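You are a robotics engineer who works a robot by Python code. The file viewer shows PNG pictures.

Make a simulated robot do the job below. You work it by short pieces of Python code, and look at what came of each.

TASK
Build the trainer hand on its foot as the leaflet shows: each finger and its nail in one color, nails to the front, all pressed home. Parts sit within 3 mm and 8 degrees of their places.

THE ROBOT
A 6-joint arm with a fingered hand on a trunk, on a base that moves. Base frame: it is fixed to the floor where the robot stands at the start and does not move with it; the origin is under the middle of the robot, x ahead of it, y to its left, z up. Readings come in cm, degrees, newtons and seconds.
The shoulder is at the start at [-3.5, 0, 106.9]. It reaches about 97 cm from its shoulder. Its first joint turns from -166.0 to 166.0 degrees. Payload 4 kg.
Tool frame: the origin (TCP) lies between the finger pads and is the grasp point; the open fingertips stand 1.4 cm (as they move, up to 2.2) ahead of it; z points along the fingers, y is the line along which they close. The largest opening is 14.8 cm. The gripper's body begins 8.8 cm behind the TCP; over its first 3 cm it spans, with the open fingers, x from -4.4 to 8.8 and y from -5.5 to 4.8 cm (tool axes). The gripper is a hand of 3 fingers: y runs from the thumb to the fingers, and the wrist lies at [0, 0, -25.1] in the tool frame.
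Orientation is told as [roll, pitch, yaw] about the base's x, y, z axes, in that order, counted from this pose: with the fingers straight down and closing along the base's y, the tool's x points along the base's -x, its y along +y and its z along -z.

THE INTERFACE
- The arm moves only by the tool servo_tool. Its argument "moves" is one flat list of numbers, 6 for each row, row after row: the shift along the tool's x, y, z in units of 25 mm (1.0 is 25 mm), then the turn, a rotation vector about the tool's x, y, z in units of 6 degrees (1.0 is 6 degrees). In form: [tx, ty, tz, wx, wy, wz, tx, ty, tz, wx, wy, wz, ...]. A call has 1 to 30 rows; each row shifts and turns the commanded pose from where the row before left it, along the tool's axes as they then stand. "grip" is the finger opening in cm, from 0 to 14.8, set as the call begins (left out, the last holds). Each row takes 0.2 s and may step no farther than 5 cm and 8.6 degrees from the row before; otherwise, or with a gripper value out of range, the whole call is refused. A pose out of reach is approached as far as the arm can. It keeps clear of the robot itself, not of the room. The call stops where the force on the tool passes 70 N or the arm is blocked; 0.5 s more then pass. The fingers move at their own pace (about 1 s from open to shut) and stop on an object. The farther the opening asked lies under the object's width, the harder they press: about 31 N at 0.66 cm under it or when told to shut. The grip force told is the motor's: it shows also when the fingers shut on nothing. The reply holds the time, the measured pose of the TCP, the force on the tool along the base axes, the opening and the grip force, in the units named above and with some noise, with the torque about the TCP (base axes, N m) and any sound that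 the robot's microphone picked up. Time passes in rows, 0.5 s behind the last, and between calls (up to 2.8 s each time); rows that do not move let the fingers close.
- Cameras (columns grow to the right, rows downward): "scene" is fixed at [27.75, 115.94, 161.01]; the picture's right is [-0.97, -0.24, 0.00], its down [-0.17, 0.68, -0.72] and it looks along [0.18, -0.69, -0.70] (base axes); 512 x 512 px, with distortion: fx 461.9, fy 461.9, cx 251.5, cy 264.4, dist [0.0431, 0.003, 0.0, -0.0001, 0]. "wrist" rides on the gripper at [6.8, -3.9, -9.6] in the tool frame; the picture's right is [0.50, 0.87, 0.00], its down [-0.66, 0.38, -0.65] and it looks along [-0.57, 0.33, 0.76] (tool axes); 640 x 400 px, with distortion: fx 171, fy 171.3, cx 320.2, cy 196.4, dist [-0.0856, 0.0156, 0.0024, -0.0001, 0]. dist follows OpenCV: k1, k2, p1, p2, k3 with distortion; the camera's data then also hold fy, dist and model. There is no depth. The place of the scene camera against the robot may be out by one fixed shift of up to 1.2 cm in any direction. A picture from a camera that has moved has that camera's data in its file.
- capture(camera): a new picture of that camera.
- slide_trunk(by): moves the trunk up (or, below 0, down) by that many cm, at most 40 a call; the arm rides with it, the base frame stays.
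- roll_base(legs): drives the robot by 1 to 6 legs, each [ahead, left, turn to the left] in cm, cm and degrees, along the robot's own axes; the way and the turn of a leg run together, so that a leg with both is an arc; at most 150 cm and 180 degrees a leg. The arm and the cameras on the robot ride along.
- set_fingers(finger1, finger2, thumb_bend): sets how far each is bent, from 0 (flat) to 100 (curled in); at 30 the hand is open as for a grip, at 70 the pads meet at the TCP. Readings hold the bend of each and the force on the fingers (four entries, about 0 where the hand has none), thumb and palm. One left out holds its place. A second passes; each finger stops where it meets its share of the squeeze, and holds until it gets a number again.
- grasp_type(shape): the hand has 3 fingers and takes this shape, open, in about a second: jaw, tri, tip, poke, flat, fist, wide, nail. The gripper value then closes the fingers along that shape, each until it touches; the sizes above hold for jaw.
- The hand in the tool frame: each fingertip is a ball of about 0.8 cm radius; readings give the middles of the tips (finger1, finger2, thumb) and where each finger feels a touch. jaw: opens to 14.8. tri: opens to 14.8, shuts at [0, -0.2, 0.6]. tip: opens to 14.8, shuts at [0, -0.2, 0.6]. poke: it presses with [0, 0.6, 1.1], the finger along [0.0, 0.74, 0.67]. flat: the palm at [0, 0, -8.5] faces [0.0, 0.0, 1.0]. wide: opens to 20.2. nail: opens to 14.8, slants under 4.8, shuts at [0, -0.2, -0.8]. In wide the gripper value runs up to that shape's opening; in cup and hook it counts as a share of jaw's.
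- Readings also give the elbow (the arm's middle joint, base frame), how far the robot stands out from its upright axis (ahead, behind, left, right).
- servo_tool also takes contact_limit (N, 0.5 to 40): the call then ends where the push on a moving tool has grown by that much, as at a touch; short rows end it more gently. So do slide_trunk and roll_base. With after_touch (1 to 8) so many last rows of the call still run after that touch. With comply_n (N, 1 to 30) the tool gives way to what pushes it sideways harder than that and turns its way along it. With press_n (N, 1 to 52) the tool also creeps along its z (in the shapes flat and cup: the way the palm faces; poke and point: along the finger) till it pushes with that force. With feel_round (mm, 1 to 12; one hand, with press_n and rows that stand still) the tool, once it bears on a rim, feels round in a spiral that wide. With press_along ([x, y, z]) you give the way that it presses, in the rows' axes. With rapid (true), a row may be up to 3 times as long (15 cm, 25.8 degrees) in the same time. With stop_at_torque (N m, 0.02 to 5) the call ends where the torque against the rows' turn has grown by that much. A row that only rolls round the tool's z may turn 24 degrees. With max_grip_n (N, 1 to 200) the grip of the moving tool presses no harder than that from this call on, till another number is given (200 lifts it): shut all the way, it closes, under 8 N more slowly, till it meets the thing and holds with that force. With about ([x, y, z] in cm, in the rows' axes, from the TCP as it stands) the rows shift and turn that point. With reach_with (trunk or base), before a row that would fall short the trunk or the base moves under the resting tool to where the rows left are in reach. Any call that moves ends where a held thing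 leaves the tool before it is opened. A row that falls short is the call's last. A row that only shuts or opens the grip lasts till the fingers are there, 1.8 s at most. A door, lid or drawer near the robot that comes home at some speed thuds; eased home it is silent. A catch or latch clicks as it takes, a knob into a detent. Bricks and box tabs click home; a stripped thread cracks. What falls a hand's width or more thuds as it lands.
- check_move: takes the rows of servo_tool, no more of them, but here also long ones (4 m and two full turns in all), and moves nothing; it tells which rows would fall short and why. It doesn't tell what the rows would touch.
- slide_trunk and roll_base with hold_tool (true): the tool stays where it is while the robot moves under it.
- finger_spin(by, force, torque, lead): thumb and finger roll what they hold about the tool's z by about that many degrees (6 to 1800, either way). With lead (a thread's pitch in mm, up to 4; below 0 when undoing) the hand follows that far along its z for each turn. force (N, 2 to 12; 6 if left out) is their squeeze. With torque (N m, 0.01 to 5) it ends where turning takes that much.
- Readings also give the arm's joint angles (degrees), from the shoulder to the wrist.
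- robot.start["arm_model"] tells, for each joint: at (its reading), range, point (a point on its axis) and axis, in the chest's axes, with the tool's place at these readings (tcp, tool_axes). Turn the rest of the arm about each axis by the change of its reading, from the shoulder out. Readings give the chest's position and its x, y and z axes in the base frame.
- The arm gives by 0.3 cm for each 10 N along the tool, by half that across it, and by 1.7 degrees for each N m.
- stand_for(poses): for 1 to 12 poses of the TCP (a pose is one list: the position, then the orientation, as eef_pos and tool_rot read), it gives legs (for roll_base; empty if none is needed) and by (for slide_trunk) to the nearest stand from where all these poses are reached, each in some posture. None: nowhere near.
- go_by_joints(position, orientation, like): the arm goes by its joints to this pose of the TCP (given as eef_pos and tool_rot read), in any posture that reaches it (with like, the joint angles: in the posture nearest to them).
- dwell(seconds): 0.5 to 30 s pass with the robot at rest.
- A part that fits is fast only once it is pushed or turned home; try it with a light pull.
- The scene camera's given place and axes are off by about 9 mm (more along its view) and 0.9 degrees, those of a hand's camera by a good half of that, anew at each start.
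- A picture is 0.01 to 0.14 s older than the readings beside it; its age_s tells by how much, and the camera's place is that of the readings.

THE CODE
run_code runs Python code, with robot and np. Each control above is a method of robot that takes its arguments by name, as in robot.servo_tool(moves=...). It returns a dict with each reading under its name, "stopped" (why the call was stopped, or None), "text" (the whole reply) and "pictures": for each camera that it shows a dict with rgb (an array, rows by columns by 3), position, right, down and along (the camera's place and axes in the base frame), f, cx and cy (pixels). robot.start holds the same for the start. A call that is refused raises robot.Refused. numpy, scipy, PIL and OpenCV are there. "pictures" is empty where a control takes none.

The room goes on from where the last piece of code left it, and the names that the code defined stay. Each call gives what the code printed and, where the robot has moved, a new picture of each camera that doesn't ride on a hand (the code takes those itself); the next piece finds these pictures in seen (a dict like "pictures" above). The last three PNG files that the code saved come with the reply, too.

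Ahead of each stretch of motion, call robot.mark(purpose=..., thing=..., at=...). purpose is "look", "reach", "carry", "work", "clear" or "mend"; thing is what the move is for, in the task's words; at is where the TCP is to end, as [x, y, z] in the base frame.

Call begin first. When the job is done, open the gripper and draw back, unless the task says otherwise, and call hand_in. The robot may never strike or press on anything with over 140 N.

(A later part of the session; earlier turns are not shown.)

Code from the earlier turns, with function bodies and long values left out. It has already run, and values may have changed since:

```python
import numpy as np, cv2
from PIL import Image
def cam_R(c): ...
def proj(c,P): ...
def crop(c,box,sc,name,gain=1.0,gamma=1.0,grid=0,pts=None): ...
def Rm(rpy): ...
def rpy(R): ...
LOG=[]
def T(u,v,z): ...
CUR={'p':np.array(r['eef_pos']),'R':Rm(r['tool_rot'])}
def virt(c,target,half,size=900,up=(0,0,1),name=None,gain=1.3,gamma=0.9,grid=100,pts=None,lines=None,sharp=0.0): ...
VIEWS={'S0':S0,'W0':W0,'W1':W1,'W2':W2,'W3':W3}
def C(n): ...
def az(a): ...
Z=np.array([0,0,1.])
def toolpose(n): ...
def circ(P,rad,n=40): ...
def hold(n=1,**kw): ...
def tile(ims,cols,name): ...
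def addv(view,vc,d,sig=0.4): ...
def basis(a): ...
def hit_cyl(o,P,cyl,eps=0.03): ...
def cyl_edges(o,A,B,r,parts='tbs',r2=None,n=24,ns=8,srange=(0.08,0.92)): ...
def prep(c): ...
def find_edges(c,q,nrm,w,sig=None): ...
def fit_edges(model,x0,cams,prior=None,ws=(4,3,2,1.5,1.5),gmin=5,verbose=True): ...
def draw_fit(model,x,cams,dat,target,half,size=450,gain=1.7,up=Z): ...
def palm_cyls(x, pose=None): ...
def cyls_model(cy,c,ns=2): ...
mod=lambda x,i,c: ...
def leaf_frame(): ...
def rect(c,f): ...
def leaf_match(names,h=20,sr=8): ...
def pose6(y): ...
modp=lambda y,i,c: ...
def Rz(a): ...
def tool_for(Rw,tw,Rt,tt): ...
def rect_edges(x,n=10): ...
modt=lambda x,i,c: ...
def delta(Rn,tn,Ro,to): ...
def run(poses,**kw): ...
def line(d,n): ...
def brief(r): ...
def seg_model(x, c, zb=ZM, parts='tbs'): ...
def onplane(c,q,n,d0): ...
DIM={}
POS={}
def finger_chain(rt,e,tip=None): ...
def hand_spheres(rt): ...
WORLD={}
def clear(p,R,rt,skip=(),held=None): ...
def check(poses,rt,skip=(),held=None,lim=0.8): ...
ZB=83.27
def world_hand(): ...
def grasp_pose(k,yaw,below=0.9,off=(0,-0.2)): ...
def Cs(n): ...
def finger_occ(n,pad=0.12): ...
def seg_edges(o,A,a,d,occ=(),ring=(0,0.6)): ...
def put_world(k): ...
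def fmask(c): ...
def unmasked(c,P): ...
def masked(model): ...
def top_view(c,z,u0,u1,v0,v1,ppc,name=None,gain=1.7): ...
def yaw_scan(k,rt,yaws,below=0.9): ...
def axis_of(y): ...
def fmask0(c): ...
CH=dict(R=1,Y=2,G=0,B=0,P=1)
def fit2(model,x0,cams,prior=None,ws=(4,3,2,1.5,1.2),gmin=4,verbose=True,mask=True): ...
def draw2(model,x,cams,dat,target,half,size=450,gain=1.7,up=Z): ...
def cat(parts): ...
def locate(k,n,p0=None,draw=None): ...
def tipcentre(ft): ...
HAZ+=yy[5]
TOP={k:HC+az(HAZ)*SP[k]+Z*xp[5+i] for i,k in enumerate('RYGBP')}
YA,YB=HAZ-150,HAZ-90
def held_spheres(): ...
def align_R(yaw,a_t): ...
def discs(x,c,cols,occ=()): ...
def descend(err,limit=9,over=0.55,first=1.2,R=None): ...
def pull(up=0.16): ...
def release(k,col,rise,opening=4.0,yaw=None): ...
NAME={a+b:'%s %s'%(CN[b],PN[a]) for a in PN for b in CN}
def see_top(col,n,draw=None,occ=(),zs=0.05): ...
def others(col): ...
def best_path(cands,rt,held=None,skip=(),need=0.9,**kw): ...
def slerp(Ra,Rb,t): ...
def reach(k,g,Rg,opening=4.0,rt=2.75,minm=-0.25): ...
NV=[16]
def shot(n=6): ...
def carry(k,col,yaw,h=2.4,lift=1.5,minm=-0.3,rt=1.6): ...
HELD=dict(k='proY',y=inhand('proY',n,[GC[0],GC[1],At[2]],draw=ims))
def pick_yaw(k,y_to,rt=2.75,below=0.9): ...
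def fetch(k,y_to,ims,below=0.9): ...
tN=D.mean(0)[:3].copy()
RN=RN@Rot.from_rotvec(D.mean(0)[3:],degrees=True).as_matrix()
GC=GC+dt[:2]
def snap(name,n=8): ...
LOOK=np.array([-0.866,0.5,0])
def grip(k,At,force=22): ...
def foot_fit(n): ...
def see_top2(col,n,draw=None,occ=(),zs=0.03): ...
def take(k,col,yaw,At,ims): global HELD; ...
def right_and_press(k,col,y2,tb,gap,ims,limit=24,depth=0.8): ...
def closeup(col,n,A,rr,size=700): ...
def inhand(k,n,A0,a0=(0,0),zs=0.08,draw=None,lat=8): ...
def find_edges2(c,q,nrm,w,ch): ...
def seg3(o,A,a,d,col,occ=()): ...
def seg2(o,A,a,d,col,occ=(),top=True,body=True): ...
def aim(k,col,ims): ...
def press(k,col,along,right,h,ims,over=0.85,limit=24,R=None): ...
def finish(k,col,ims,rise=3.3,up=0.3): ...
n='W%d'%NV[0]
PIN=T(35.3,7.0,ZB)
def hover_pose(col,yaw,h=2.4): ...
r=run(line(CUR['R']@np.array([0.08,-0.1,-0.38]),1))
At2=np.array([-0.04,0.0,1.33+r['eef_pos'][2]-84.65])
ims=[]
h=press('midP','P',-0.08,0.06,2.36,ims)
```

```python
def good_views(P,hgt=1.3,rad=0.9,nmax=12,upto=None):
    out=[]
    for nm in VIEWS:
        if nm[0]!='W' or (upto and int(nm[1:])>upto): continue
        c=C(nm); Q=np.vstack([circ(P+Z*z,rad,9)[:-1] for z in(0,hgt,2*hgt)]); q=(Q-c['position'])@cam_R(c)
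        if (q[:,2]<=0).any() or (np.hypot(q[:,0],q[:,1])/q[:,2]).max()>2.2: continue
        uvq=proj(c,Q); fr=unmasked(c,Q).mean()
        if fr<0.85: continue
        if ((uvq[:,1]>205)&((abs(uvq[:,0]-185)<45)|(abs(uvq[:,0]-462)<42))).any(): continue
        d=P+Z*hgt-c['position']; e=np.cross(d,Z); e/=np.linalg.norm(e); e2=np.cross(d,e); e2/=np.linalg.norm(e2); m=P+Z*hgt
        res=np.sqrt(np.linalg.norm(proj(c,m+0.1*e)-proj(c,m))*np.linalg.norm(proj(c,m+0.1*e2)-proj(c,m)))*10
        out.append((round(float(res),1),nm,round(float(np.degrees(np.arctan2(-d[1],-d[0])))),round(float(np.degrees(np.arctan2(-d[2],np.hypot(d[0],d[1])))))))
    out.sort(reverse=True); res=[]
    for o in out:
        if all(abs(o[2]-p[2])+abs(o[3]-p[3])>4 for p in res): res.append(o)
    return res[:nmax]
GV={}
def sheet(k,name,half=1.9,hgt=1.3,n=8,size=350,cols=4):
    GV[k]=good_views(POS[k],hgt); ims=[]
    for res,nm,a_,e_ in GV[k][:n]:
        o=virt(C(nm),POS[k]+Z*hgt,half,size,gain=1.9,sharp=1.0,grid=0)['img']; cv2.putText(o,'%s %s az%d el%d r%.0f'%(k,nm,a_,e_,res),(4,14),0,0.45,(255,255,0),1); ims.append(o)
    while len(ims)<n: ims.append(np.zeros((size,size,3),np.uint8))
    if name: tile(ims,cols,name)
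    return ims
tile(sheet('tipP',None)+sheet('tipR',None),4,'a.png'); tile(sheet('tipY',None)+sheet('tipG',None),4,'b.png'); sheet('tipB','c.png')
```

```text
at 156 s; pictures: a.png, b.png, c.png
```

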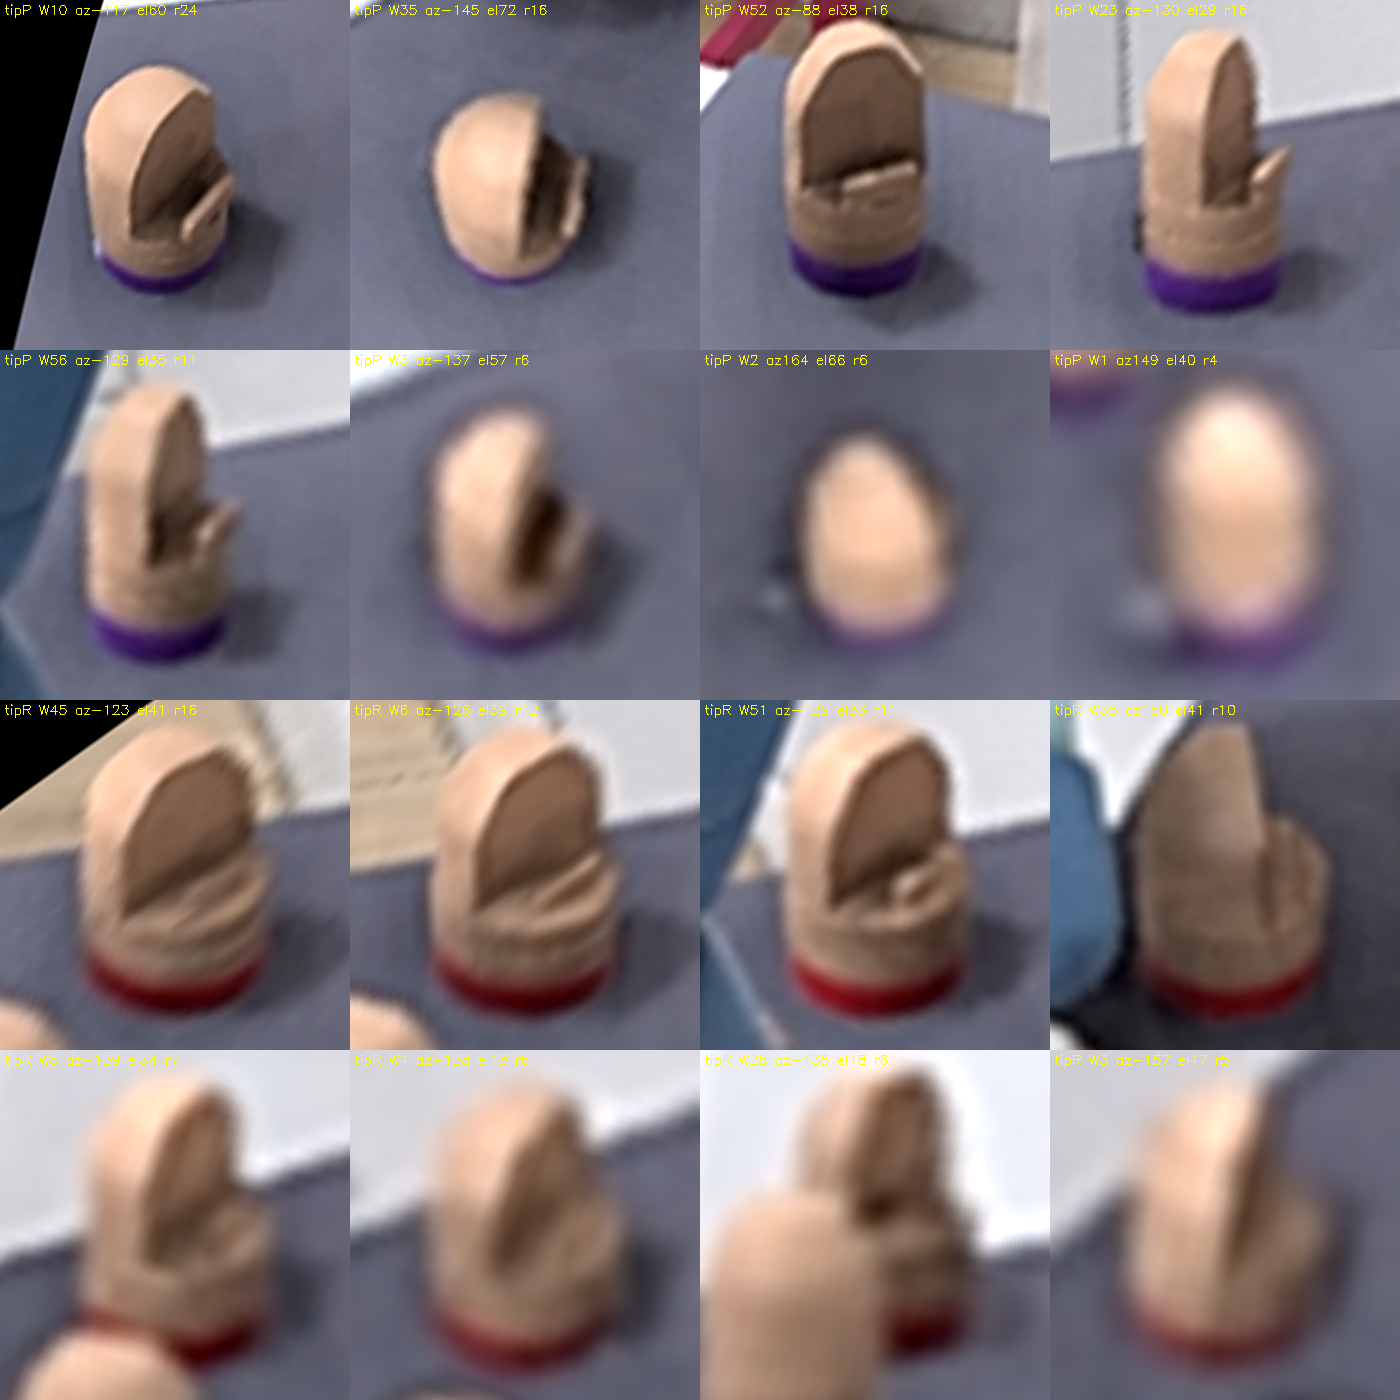

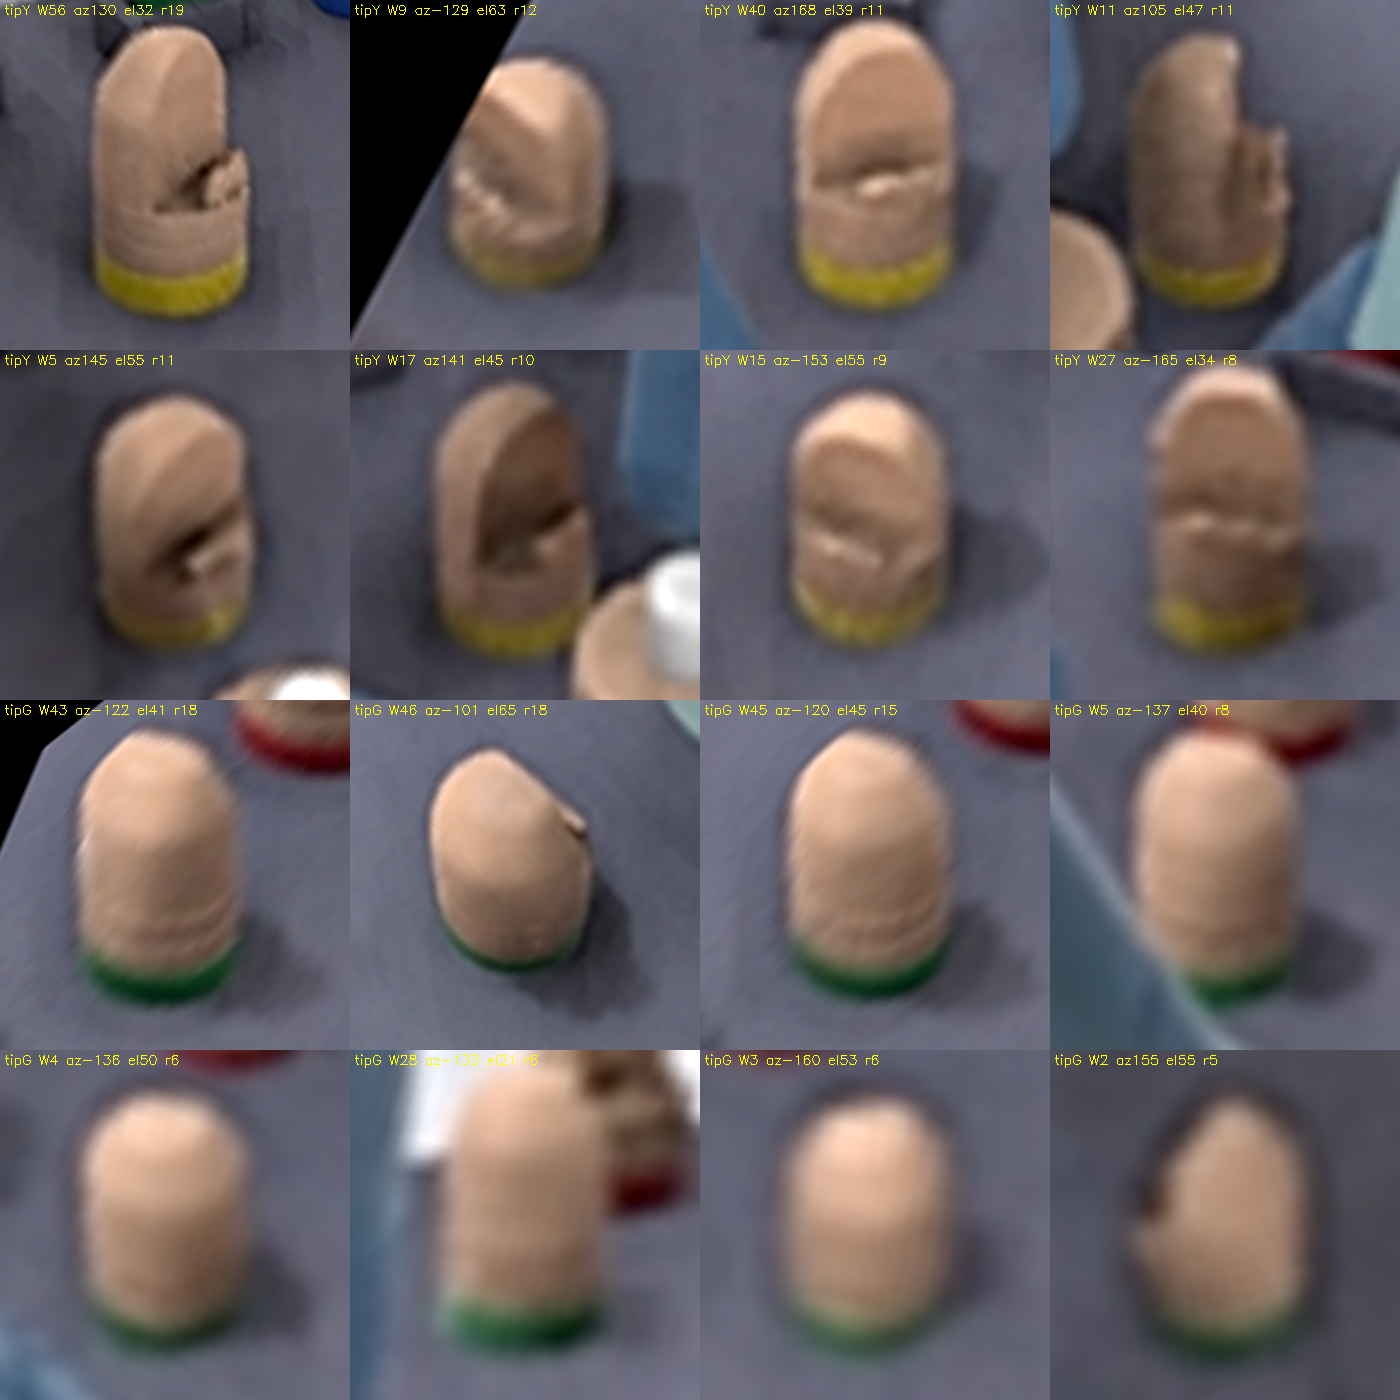

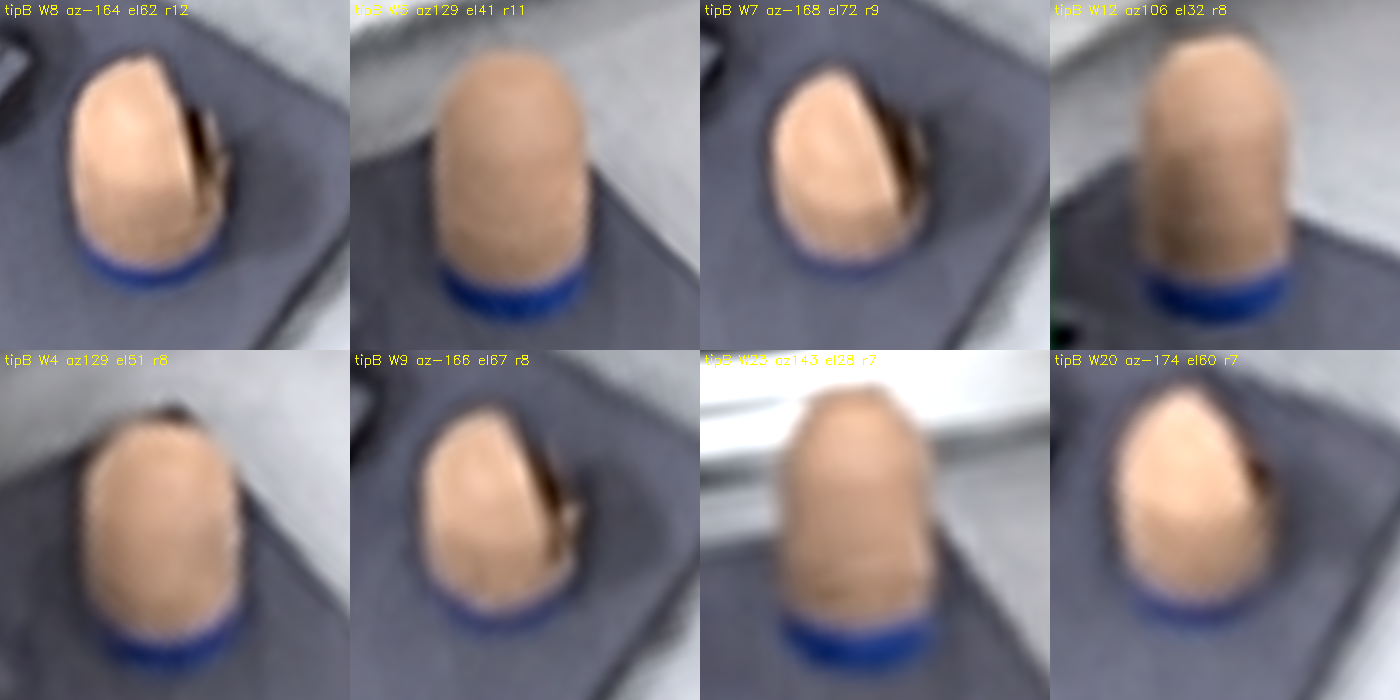

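```python
from scipy.spatial import ConvexHull
# shape: r, ring, h1, xf, z2, z3, f3, H, fH, xl, lipw, h2
def rho(d,z): return np.interp(z,[0,d[4],d[5],d[7]],[d[0],d[0]*0.98,d[0]*d[6],d[0]*d[8]])
def tip_hulls(d):
    t=np.linspace(0,2*np.pi,25)[:-1]; base=np.vstack([np.c_[d[0]*np.cos(t),d[0]*np.sin(t),0*t+z] for z in(0,d[2])]); pts=[]
    for z in(d[2]-0.1,d[4],d[5],d[7]):
        r_=rho(d,z); a0=np.arccos(np.clip(d[3]/r_,-1,1)); t=np.linspace(a0,2*np.pi-a0,13); pts.append(np.c_[r_*np.cos(t),r_*np.sin(t),0*t+z])
    lip=np.array([[x,y,z] for x in(d[9],d[9]+0.13) for y in(-d[10],d[10]) for z in(d[2]-0.1,d[11])])
    return [ConvexHull(p).equations for p in(base,np.vstack(pts),lip)]
def hit_hull(o,P,E,shr=0.035):
    D=P-o; num=-(E[:,:3]@o+E[:,3]+shr); den=D@E[:,:3].T; t=num/np.where(abs(den)<1e-12,1e-12,den)
    lo=np.where(den<0,t,-1e9).max(1); hi=np.where(den>0,t,1e9).min(1); return (lo<hi)&(lo<1)&(hi>0)
_hc={}
def tip_edges(o,A,Rw,d,col,occ=(),lip=True):
    ol=Rw.T@(o-A); parts=[]; ex,ey,ez=np.eye(3); r=d[0]
    P,Tn=cyl_edges(ol,ez*d[1],ez*d[2],r,'b',n=14); parts.append((P[1:-1],Tn[1:-1],True,ez*d[1],CH[col]))
    # outline of the round surface
    zs=np.r_[np.linspace(d[1]+0.1,d[4]-0.1,7),np.linspace(d[4]+0.08,d[5]-0.06,4),np.linspace(d[5]+0.05,d[7]-0.04,3)]; rr=rho(d,zs); dr=(rho(d,zs+0.02)-rho(d,zs-0.02))/0.04
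    D=np.hypot(ol[0],ol[1]); a0=np.arctan2(ol[1],ol[0]); cs=(rr+dr*(ol[2]-zs))/D; ok=abs(cs)<0.995; ph=np.arccos(np.clip(cs,-0.995,0.995))
    for sg in(1,-1):
        a=a0+sg*ph; P=np.c_[rr*np.cos(a),rr*np.sin(a),zs]; Tn=np.c_[dr*np.cos(a),dr*np.sin(a),0*a+1]
        parts.append((P,Tn,ok&((P[:,0]<d[3]-0.02)|(zs<d[2])),np.c_[0*zs,0*zs,zs-0.3],7))
    # rims of the dome where they form the outline
    for j,z in enumerate((d[4],d[5],d[7])):
        t=np.linspace(0.5*np.pi,1.5*np.pi,11); r_=rho(d,z); P=np.c_[r_*np.cos(t),r_*np.sin(t),0*t+z]; Tn=np.c_[-np.sin(t),np.cos(t),0*t]; v=ol-P
        s0=(rho(d,z)-rho(d,z-0.02))/0.02; s1=(rho(d,z+0.02)-rho(d,z))/0.02 if j<2 else -1e3
        f0=np.cos(t)*v[:,0]+np.sin(t)*v[:,1]-s0*v[:,2]; f1=np.cos(t)*v[:,0]+np.sin(t)*v[:,1]-s1*v[:,2]
        parts.append((P,Tn,(f0*f1<0)&(P[:,0]<d[3]),ez*(z-0.6),7))
    # arch of the nail bed
    zs=np.r_[np.linspace(d[2]+0.15,d[4]-0.08,6),np.linspace(d[4]+0.08,d[5]-0.06,5),np.linspace(d[5]+0.05,d[7]-0.04,3)]
    w=lambda z:np.sqrt(np.maximum(rho(d,z)**2-d[3]**2,1e-4)); front=ol[0]>d[3]; rr=rho(d,zs); dr=(rho(d,zs+0.02)-rho(d,zs-0.02))/0.04
    for sg in(1,-1):
        P=np.c_[0*zs+d[3],sg*w(zs),zs]; Tn=np.c_[0*zs,sg*(w(zs+0.02)-w(zs-0.02))/0.04,0*zs+1]; v=ol-P; fr=(P[:,0]*v[:,0]+P[:,1]*v[:,1])/rr-dr*v[:,2]>0
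        parts.append((P,Tn,fr|front,np.array([d[3]-0.2,0,d[4]-0.3]),-1))
    ys=np.linspace(-0.7,0.7,4)*w(d[7]); parts.append((np.c_[0*ys+d[3],ys,0*ys+d[7]],np.tile(ey,(4,1)),True,np.array([d[3]-0.2,0,d[4]]),-1))
    if lip:
        ys=np.linspace(-0.85,0.85,8)*d[10]; parts.append((np.c_[0*ys+(d[9] if ol[0]>d[9] else d[9]+0.13),ys,0*ys+d[11]],np.tile(ey,(8,1)),True,np.array([d[9]+0.06,0,d[11]-0.1]),0))
    P,Tn,vis,Pin,ch=cat(parts); vis=vis.copy(); key=tuple(np.round(d,2))
    if key not in _hc: _hc[key]=tip_hulls(np.array(key))
    for E in _hc[key]: vis&=~hit_hull(ol,P,E)
    P=A+P@Rw.T
    for cy in occ: vis&=~hit_cyl(o,P,cy)
    return P,Tn@Rw.T,vis,A+Pin@Rw.T,ch
D0=np.array([0.75,0.55,1.25,0.03,2.1,2.6,0.72,2.85,0.3,0.5,0.42,1.6])
TDIM={};TAZ_={}
def fit_tip(k,az0,d0,views,sig,ws=(3,2,1.5,1.2),draw=True):
    cams=[C(v) for v in views]; nv=len(views)
    m=lambda x,i,c:tip_edges(c['position'],np.array([x[0],x[1],ZB])+x[15+3*i:18+3*i],Rz(x[2]),x[3:15],k[-1])
    x0=np.r_[POS[k][:2],az0,d0,np.zeros(3*nv)]
    x,sd,dat=fit2(m,x0,cams,prior=lambda x:np.r_[(x[3:15]-d0)/sig,x[15:]/0.06],ws=ws)
    print(k,np.round(x[:3],2),'sd az',round(sd[2],1),np.round(x[3:15],2)); POS[k]=np.array([x[0],x[1],ZB]); TDIM[k]=x[3:15].copy(); TAZ_[k]=x[2]
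    return draw2(m,x,cams,dat,POS[k]+Z*1.3,1.9,350,gain=1.9) if draw else None
sig=np.array([0.05,0.05,0.1,0.08,0.15,0.15,0.08,0.15,0.08,0.06,0.01,0.08])
ims=fit_tip('tipP',-62,D0,['W10','W35','W52','W23','W56'],sig)
ims+=fit_tip('tipR',-82,D0*np.array([1.27,1,1,1,1,1,1,1.02,1,1,1,1]),['W45','W6','W51','W35','W5'],sig)
ims+=fit_tip('tipY',-175,D0*np.array([1.08,1,1,1,1,1,1,1,1,1,1,1]),['W56','W40','W11','W5','W17','W15'],sig)
tile(ims,4,'a.png')
```

```text
n [75, 62, 70, 76, 75] mad [0.2, 0.27, 0.16, 0.16, 0.17] tipP [ 63.03  81.33 -64.23] sd az 0.3 [0.76 0.53 1.25 0.22 2.25 2.74 0.69 2.97 0.39 0.62 0.42 1.71]
n [69, 80, 79, 42, 75] mad [0.17, 0.18, 0.14, 0.16, 0.17] tipR [ 72.86  79.24 -81.11] sd az 0.5 [1.01 0.55 1.25 0.21 2.15 2.76 0.68 2.98 0.42 0.51 0.42 1.59]
n [51, 70, 63, 66, 72, 64] mad [0.16, 0.17, 0.26, 0.21, 0.24, 0.2] tipY [  64.54   57.97 -169.47] sd az 0.5 [0.86 0.56 1.25 0.22 2.22 2.77 0.67 2.91 0.3  0.59 0.42 1.61]
at 156 s; pictures: a.png
```

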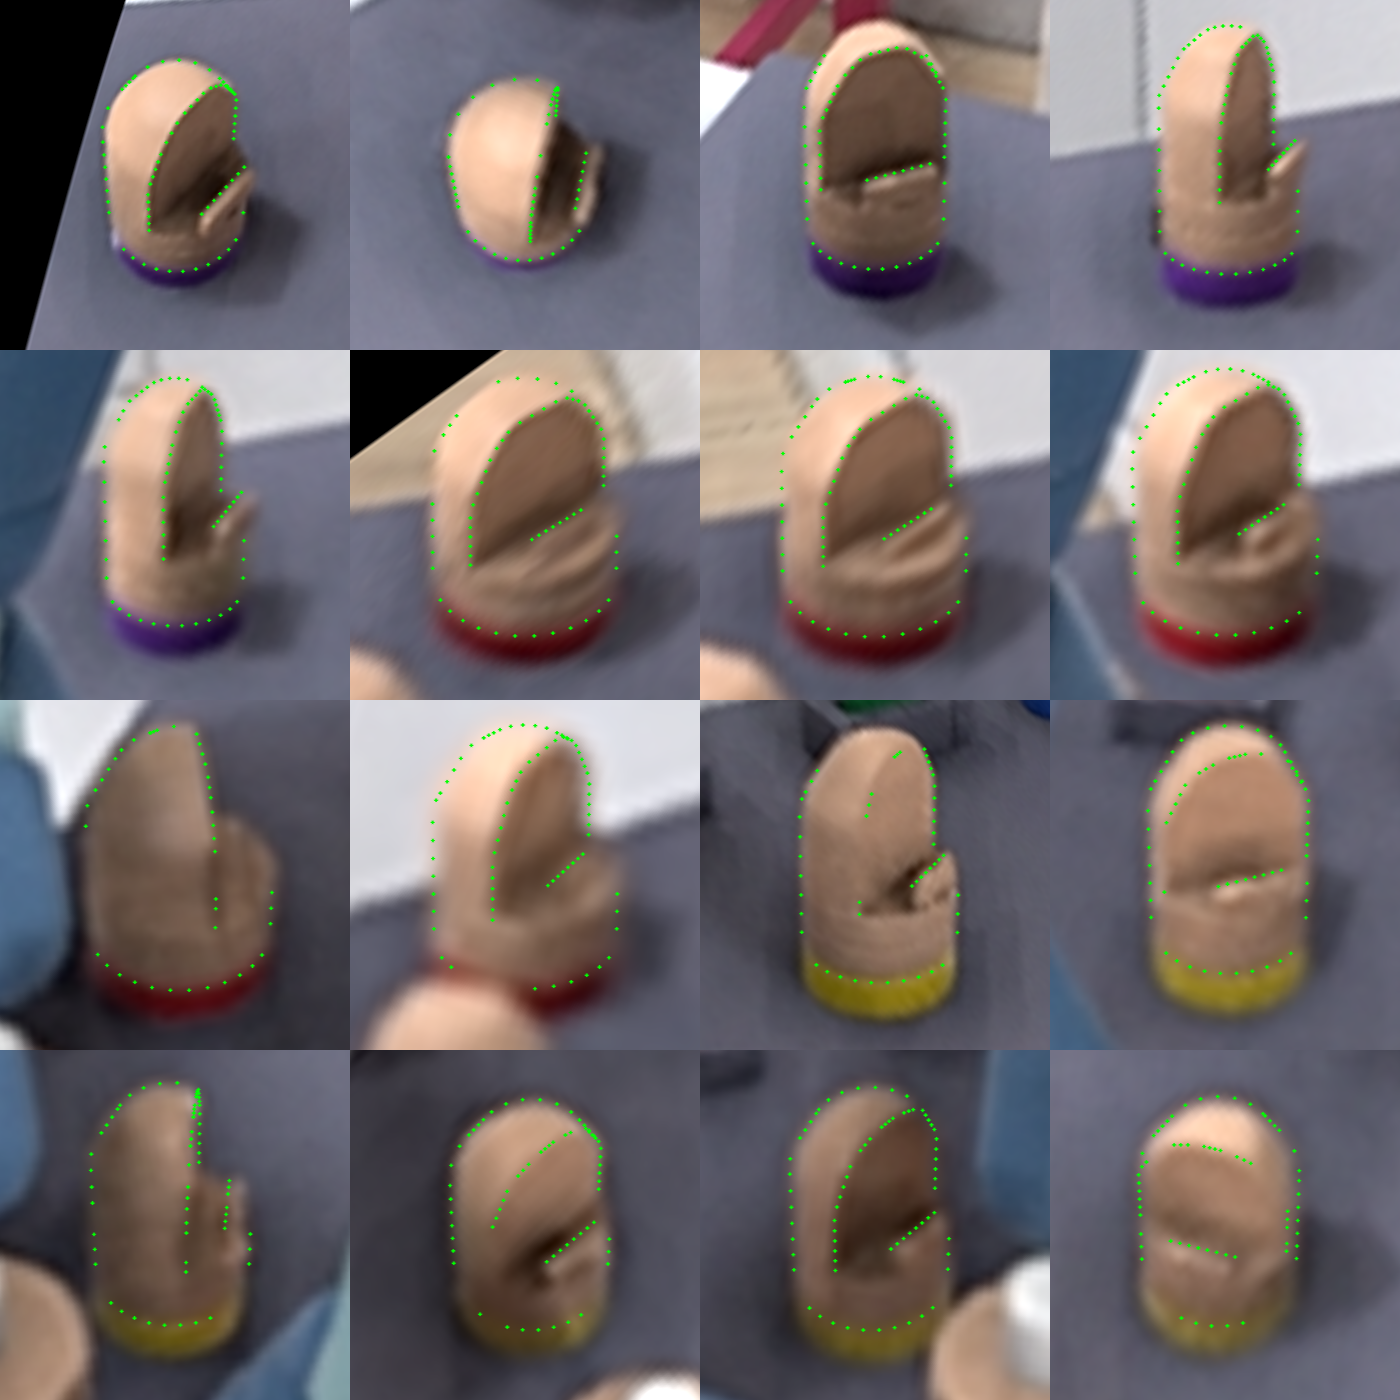

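```python
D1=np.array([0.82,0.55,1.25,0.22,2.22,2.76,0.68,2.95,0.36,0.62,0.42,1.7]); sg=np.array([0.04,0.03,0.01,0.01,0.05,0.05,0.03,0.1,0.04,0.01,0.01,0.01])
ims=fit_tip('tipG',35,D1,['W43','W46','W45','W5','W4','W2'],sg,ws=(4,3,2,1.5,1.2))
ims+=fit_tip('tipB',-58,D1,['W8','W5','W7','W12','W9','W20'],sg,ws=(4,3,2,1.5,1.2))
tile(ims,4,'a.png')
TDIM['tipR'][9]=0.62;TDIM['tipR'][11]=1.7
FA=HAZ+90
for k in TDIM: WORLD[k]=[(POS[k],TDIM[k][7],TDIM[k][0])]
for k,yp in(('tipR',YA),('tipY',YA),('tipG',YB),('tipB',YB-240),('tipP',YB-240)):
    dlt=(TAZ_[k]-FA+180)%360-180; y=yp+dlt; g=POS[k]+Z*1.55; d=clear(g,Rm([0,0,y]),2.75,skip=(k,)); print(k,'pick yaw',round(y,1),'place',round(yp,1),{a:round(float(b),2) for a,b in d.items() if b<0.9})
print({k:np.round(v,2) for k,v in TOP.items()})
```

```text
n [49, 58, 49, 46, 47, 54] mad [0.21, 0.23, 0.17, 0.15, 0.14, 0.17] tipG [69.05 76.76 37.29] sd az 1.0 [0.88 0.57 1.25 0.22 2.26 2.78 0.69 3.   0.38 0.61 0.42 1.7 ]
n [54, 45, 54, 49, 53, 51] mad [0.17, 0.24, 0.2, 0.12, 0.18, 0.18] tipB [ 66.87  50.71 -49.7 ] sd az 0.8 [0.83 0.56 1.25 0.22 2.2  2.77 0.68 3.02 0.37 0.62 0.42 1.7 ]
tipR pick yaw 38.9 place -67.0 {'tipG': 0.13, 'mat': 0.3}
tipY pick yaw -49.5 place -67.0 {'nailR': 0.06, 'mat': 0.3}
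tipG pick yaw -142.7 place -7.0 {'tipR': 0.09, 'pin6_12': 0.76, 'mat': 0.3}
tipB pick yaw -109.7 place -247.0 {'nailG': -0.62, 'mat': 0.3}
tipP pick yaw -124.2 place -247.0 {'pin5_7': 0.31, 'mat': 0.3}
{'R': array([58.52, 46.86, 95.11]), 'Y': array([ 58.19,  44.18, 102.93]), 'G': array([ 57.92,  42.  , 104.07]), 'B': array([ 57.66,  39.81, 103.07]), 'P': array([ 57.39,  37.63, 101.06])}
at 156 s; pictures: a.png
```

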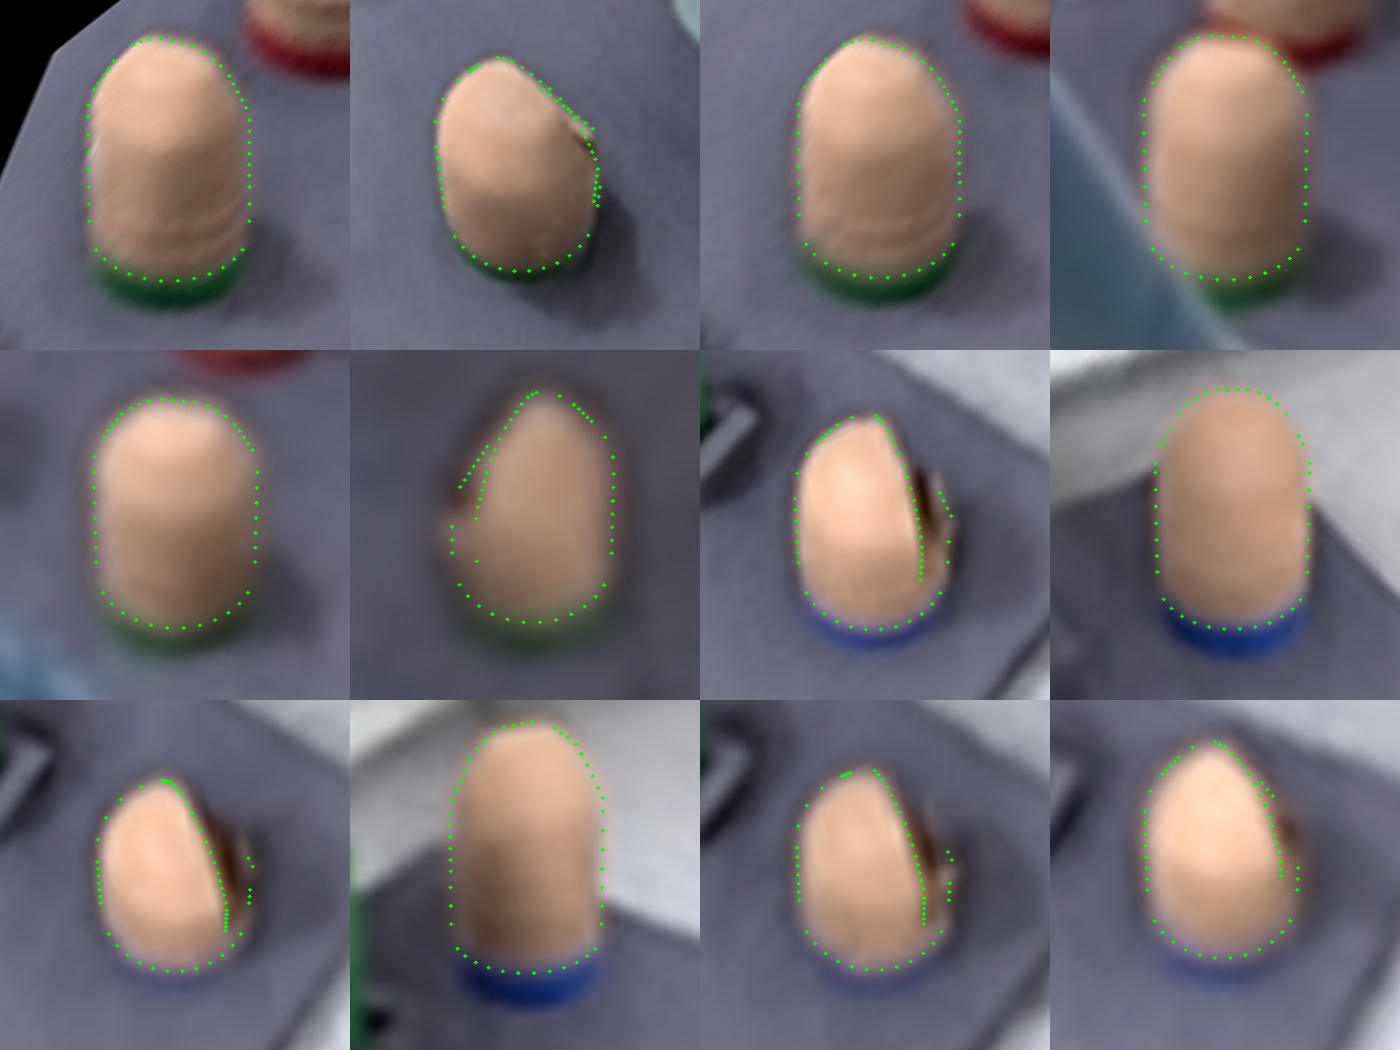

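```python
def tip_pick_pose(k,yp,h=1.55):
    dlt=(TAZ_[k]-FA+180)%360-180; R=Rm([0,0,yp+dlt]); return POS[k]+Z*h-R@np.array([GC[0],GC[1],0]),R
g,Rg=tip_pick_pose('tipR',YA,1.9)
d=clear(TOP['R']+Z*1.5,Rm([0,0,YA]),1.55); print({a:round(float(b),2) for a,b in d.items() if b<0.9})
r=reach('tipR',g,Rg,opening=3.3,rt=2.4)
def tip_fit(k,n,y0,sig,draw=None,ws=(3,2,1.5,1.2),half=2.2):
    """y: foot point in the tool frame, lean (2), turn of the nail bed about the tool's axis (tool angle)"""
    c=C(n); p,R=toolpose(n)
    m=lambda y,i,c:tip_edges(c['position'],p+R@y[:3],R@tipR_(y),TDIM[k],k[-1])
    y0=np.array(y0,float); y,sd,dat=fit2(m,y0,[c],prior=lambda y:(y-y0)/np.array(sig),ws=ws)
    if draw is not None: draw+=draw2(m,y,[c],dat,p+R@(y[:3]+axis_of(y[3:5])*1.3),half,450,gain=1.9)
    Rw=R@tipR_(y); print('tip in tool',np.round(y,2),'+-',np.round(sd,2),'az',round(np.degrees(np.arctan2(Rw[1,0],Rw[0,0])),1)); return y
def tipR_(y):
    a=axis_of(y[3:5]); x=np.array([np.cos(np.radians(y[5])),np.sin(np.radians(y[5])),0]); x-=a*(a@x); x/=np.linalg.norm(x); return np.c_[x,np.cross(a,x),a]
def tip_guess(k,n):
    p,R=toolpose(n); f=R.T@az(TAZ_[k]); return np.r_[R.T@(POS[k]-p),0,0,np.degrees(np.arctan2(f[1],f[0]))]
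ims=[]; n=shot(8); y0=tip_guess('tipR',n); print(np.round(y0,2)); y=tip_fit('tipR',n,y0,[0.3,0.3,0.05,0.1,0.1,8],ims); tile(ims,1,'a.png'); crop(C(n),(0,0,640,400),1.6,'b.png',gain=1.4)
```

```text
{'fingR': 0.26, 'fingY': 0.61, 'fingG': 0.5, 'palm': 0.3}
path rows 17 margin 0.12 {'tipG': 0.19, 'tipR': 0.51, 'mat': 0.65}
t 160.3 pos [72.76, 79.15, 85.17] rot [-0.3, 0.0, 39.0] F [-0.1, 0.3, -0.1] mF None M [0.01, 0.03, -0.03] open 3.28 gf 0.0 heard None stop 
[ -0.08   0.06   1.92   0.     0.   -59.93]
n [76] mad [0.22] tip in tool [-8.000e-02  1.300e-01  1.930e+00 -1.000e-02 -1.000e-02 -5.915e+01] +- [0.02 0.01 0.03 0.1  0.1  0.76] az -81.9
at 160 s; pictures: scene, a.png, b.png
```

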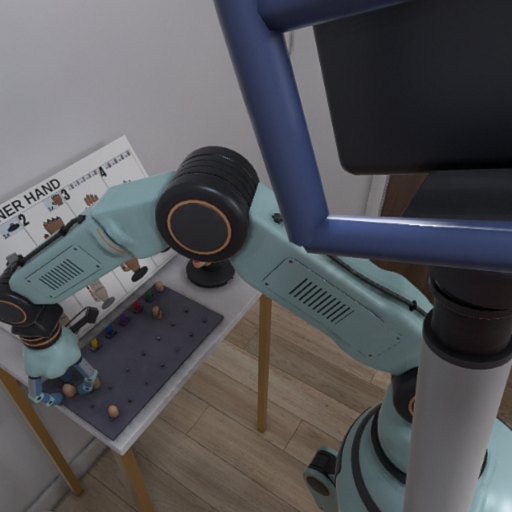

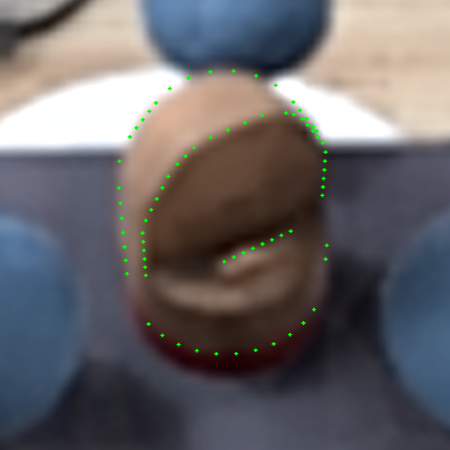

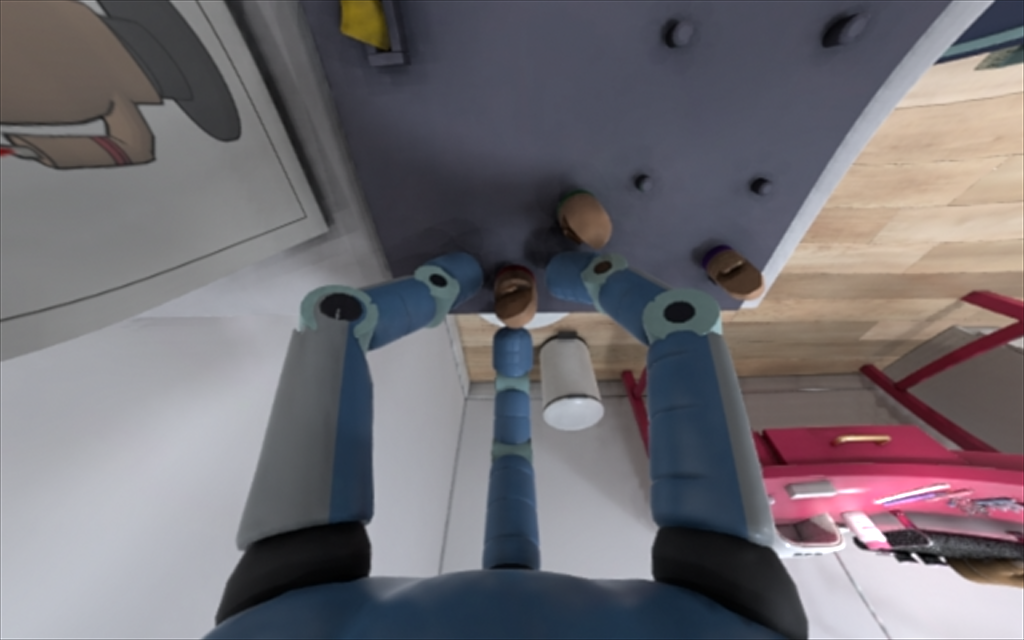

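```python
np.set_printoptions(suppress=True,linewidth=170)
sh=CUR['R']@np.array([-0.03,0.07,0]); p0=CUR['p']+sh; Rn=CUR['R'].copy()
ps=[(p0-Z*0.15*(i+1),Rn) for i in range(7)]; ps.append((ps[-1][0]+Z*0.15,Rn))
robot.mark(purpose='reach',thing=NAME['tipR'],at=list(POS['tipR']+Z*1.55))
r=run(ps,contact_limit=2,after_touch=1); print(r['text'])
```

```text
clock: 162.3
eef_pos: [72.75, 79.16, 84.27]
tool_rot: [-0.3, -0.1, 39.0]
contact_force: [0.9, 0.3, 0.6]
ft_torque: [0.02, 0.02, 0.0]
opening: 3.31
grasp_force: 0.0
shape: jaw
bend: [61.0, 61.0, 61.0]
finger forces: [0.3, 0.1, 0.1, 0.1, 0.1, 0.0]
fingertips: [[2.23, 1.23, 0.66], [-2.06, 1.17, 0.56], [-0.05, -2.44, 0.57]]
touch: [[1.95, 1.43, 1.5], -, -]
joint angles: [-22.5, 39.1, 0.0, 82.3, -5.2, 49.3, -122.0]
elbow: [43.63, 76.32, 128.8]
joints allow a turn about the tool's z of: [290.0, -50.0]
trunk travel left (down, up): [-22.1, 9.6]
robot x, y, heading: [17.5, 74.34, -18.8]
stands out: [57.6, 30.4, 33.5, 26.0]
chest position: [10.78, 76.6, 107.42]
chest axes: [[0.9335, -0.3155, -0.1705], [0.3202, 0.9474, 0.0], [0.1615, -0.0546, 0.9854]]
stopped in row 8: the force on the tool changed by as much as was asked; the commanded pose now lies on the row's line, as far along as the tool got
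at 162 s; pictures: scene
```

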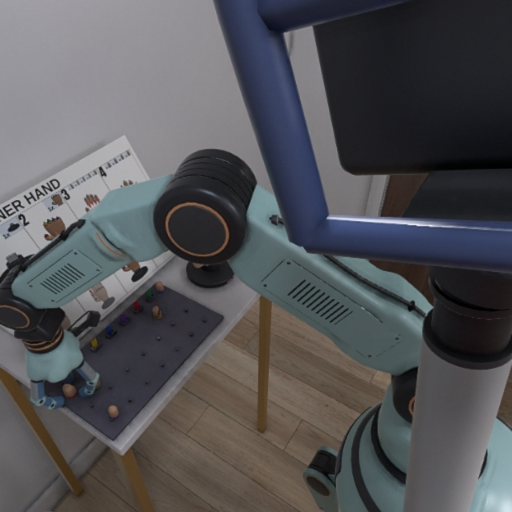

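```python
DZ=0.45
def finger_chain(rt,e,tip=None):
    dip=np.interp(rt,[0.8,1.2,1.93,2.66,4.4,8.2],[2.8,3.1,3.6,3.9,5.4,7.5]); pip=np.interp(rt,[0.8,1.2,1.93,2.66,4.4,8.2],[4.5,4.7,5.1,5.3,6.2,6.4])
    return [e*rt+Z*(0.57-DZ) if tip is None else np.array(tip)-Z*DZ,e*dip-Z*2.4,e*pip-Z*5.2,e*3.7-Z*9.8]
CUR['p']=np.array([p0[0],p0[1],84.27]); CUR['R']=Rn.copy()
r=run(line(Z*0.12,1)*6,grip=0.0,max_grip_n=22); brief(r)
if r['grasp_force']<8: r=run(line(Z*0,1)); brief(r)
print(r['fingertips'],r['finger forces'],r.get('touch')); WORLD.pop('tipR')
ims=[]; n=shot(8); y0=tip_guess('tipR',n); print(np.round(y0,2)); y=tip_fit('tipR',n,y0,[0.3,0.3,0.04,5,5,8],ims); tile(ims,1,'a.png')
```

```text
t 163.6 pos [72.82, 79.16, 84.44] rot [-0.3, -0.1, 39.0] F [-0.5, -0.2, 0.0] mF [0.08, 0.23, 0.08] M [-0.03, -0.03, 0.0] open 1.61 gf 22.4 heard None stop 
[[1.36, 0.7, 0.5], [-1.36, 0.81, 0.5], [0.01, -1.35, 0.42]] [17.9, 19.0, 0.0, 0.0, 18.1, 0.0] [[0.77, 0.45, 0.55], [-0.97, 0.65, 0.43], [-0.02, -0.75, 0.47]]
[ -0.04   0.01   1.11   0.     0.   -59.88]
n [61] mad [0.21] tip in tool [ -0.16   0.27   1.12  -0.69  -1.25 -57.6 ] +- [0.04 0.03 0.03 1.17 0.82 0.81] az -83.4
at 164 s; pictures: scene, a.png
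```

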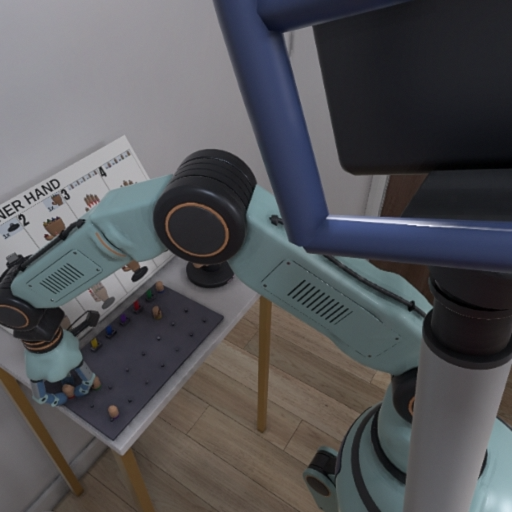

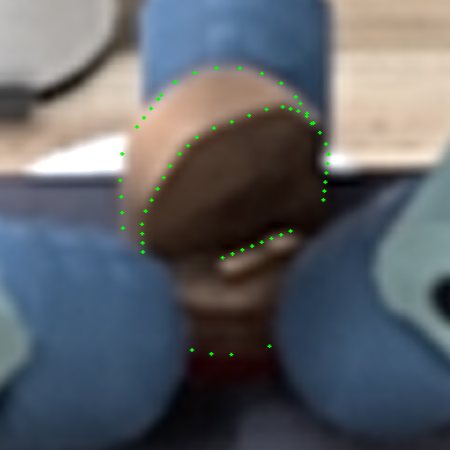

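```python
def held_spheres():
    k=HELD['k'];y=HELD['y']
    if k[:3]=='tip': rr=TDIM[k][0]; L=TDIM[k][7]-0.6
    else: rr=DIM[k][2]; L=DIM[k][1]
    a=axis_of(y[3:5]); return np.array([[*(y[:3]+a*t),rr] for t in np.linspace(rr*0.6,L,5)])
def tip_place_R(y,near):
    yaw=FA-180+y[5]; yaw+=360*np.round((near-yaw)/360); R=Rm([0,0,yaw])
    if np.hypot(y[3],y[4])>3.5: R=align_R(yaw,axis_of(y[3:5]*0.8))
    return R
def carry_to(k,p,R,at,rt=1.5,minm=-0.3,via=None):
    p0,Rc=CUR['p'].copy(),CUR['R'].copy(); cands=[]; u=(p0-p)*[1,1,0]; u/=np.linalg.norm(u)
    for extra in(0.6,1.5,3):
        for l in(4,6,8,11):
            for back in(2.5,5): cands.append([(p0+Z*l,Rc),(p+u*back+Z*extra,slerp(Rc,R,0.97)),(p,R)])
    for extra in(2,3.5,5):
        for l in(5,8,11): cands.append([(p0+Z*l,Rc),(p+u*5+Z*extra,slerp(Rc,R,0.95)),(p+Z*extra,R),(p,R)])
    ps,m=best_path(cands,rt,held=held_spheres(),vmax=3.5,wmax=8.0,blend=1.8)
    if m<minm: raise RuntimeError('no clear path')
    robot.mark(purpose='carry',thing=NAME[k],at=list(at))
    r=run(ps); brief(r); print('  ',r['fingertips'],r['finger forces']); return r
def tip_aim(k,col,ims):
    n=shot(8); y=tip_fit(k,n,HELD['y'],[0.2,0.2,0.02,4,4,6],ims); HELD['y']=y; p,R=toolpose(n); a=R@axis_of(y[3:5]); A=p+R@y[:3]
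    hc=(A,A+a*2.5,TDIM[k][0]+0.08)
    x=0.5*(see_top(col,n,ims,occ=[hc])+see_top2(col,n,ims,occ=[hc]))
    Image.fromarray(closeup(col,n,A,0)).save('b.png')
    err=A-(TOP[col]+x[:3]); lk=R@LOOK; rt=np.cross(lk,Z)
    print('err',np.round(err,2),'(along,right)',np.round([err@lk,err@rt],2),'A-TOP (along,right)',np.round([(A-TOP[col])@lk,(A-TOP[col])@rt],2),'tilt',np.round(np.degrees(a[:2]),1),'tips',np.round(tipcentre(LOG[-1]['fingertips'])[0],2)); return err
HELD=dict(k='tipR',y=y); R=tip_place_R(y,YA); p=TOP['R']+np.array([0.02,0.1,2.4])-R@y[:3]
r=carry_to('tipR',p,R,p-Z*2.4,rt=1.55)
ims=[]; err=tip_aim('tipR','R',ims); tile(ims,3,'a.png')
```

```text
path rows 16 margin 0.12 {'tipG': 0.6, 'fingY': 0.58, 'mat': 0.56}
t 167.2 pos [58.08, 47.11, 98.63] rot [-0.1, -0.2, -64.7] F [-0.1, -0.7, -0.4] mF None M [0.01, 0.0, 0.02] open 1.62 gf 22.1 heard None stop 
   [[1.26, 0.81, 0.58], [-1.36, 0.81, 0.5], [0.01, -1.35, 0.42]] [18.8, 21.0, 0.0, 0.1, 18.5, 0.0]
n [49] mad [0.22] tip in tool [ -0.13   0.09   1.11  -4.34   3.45 -66.86] +- [0.04 0.04 0.02 1.15 1.14 1.62] az -177.6
n [38] mad [0.26] top R [-0.02  0.06 -0.02] [0.02 0.02 0.05]
n [41] mad [0.24] top2 R [ 0.08 -0.02 -0.  ] [0.02 0.01 0.03]
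err [-0.24  0.03  2.43] (along,right) [-0.22  0.11] A-TOP (along,right) [-0.2   0.07] tilt [ 5.  -2.3] tips [-0.05  0.13  0.5 ]
at 167 s; pictures: scene, b.png, a.png
```

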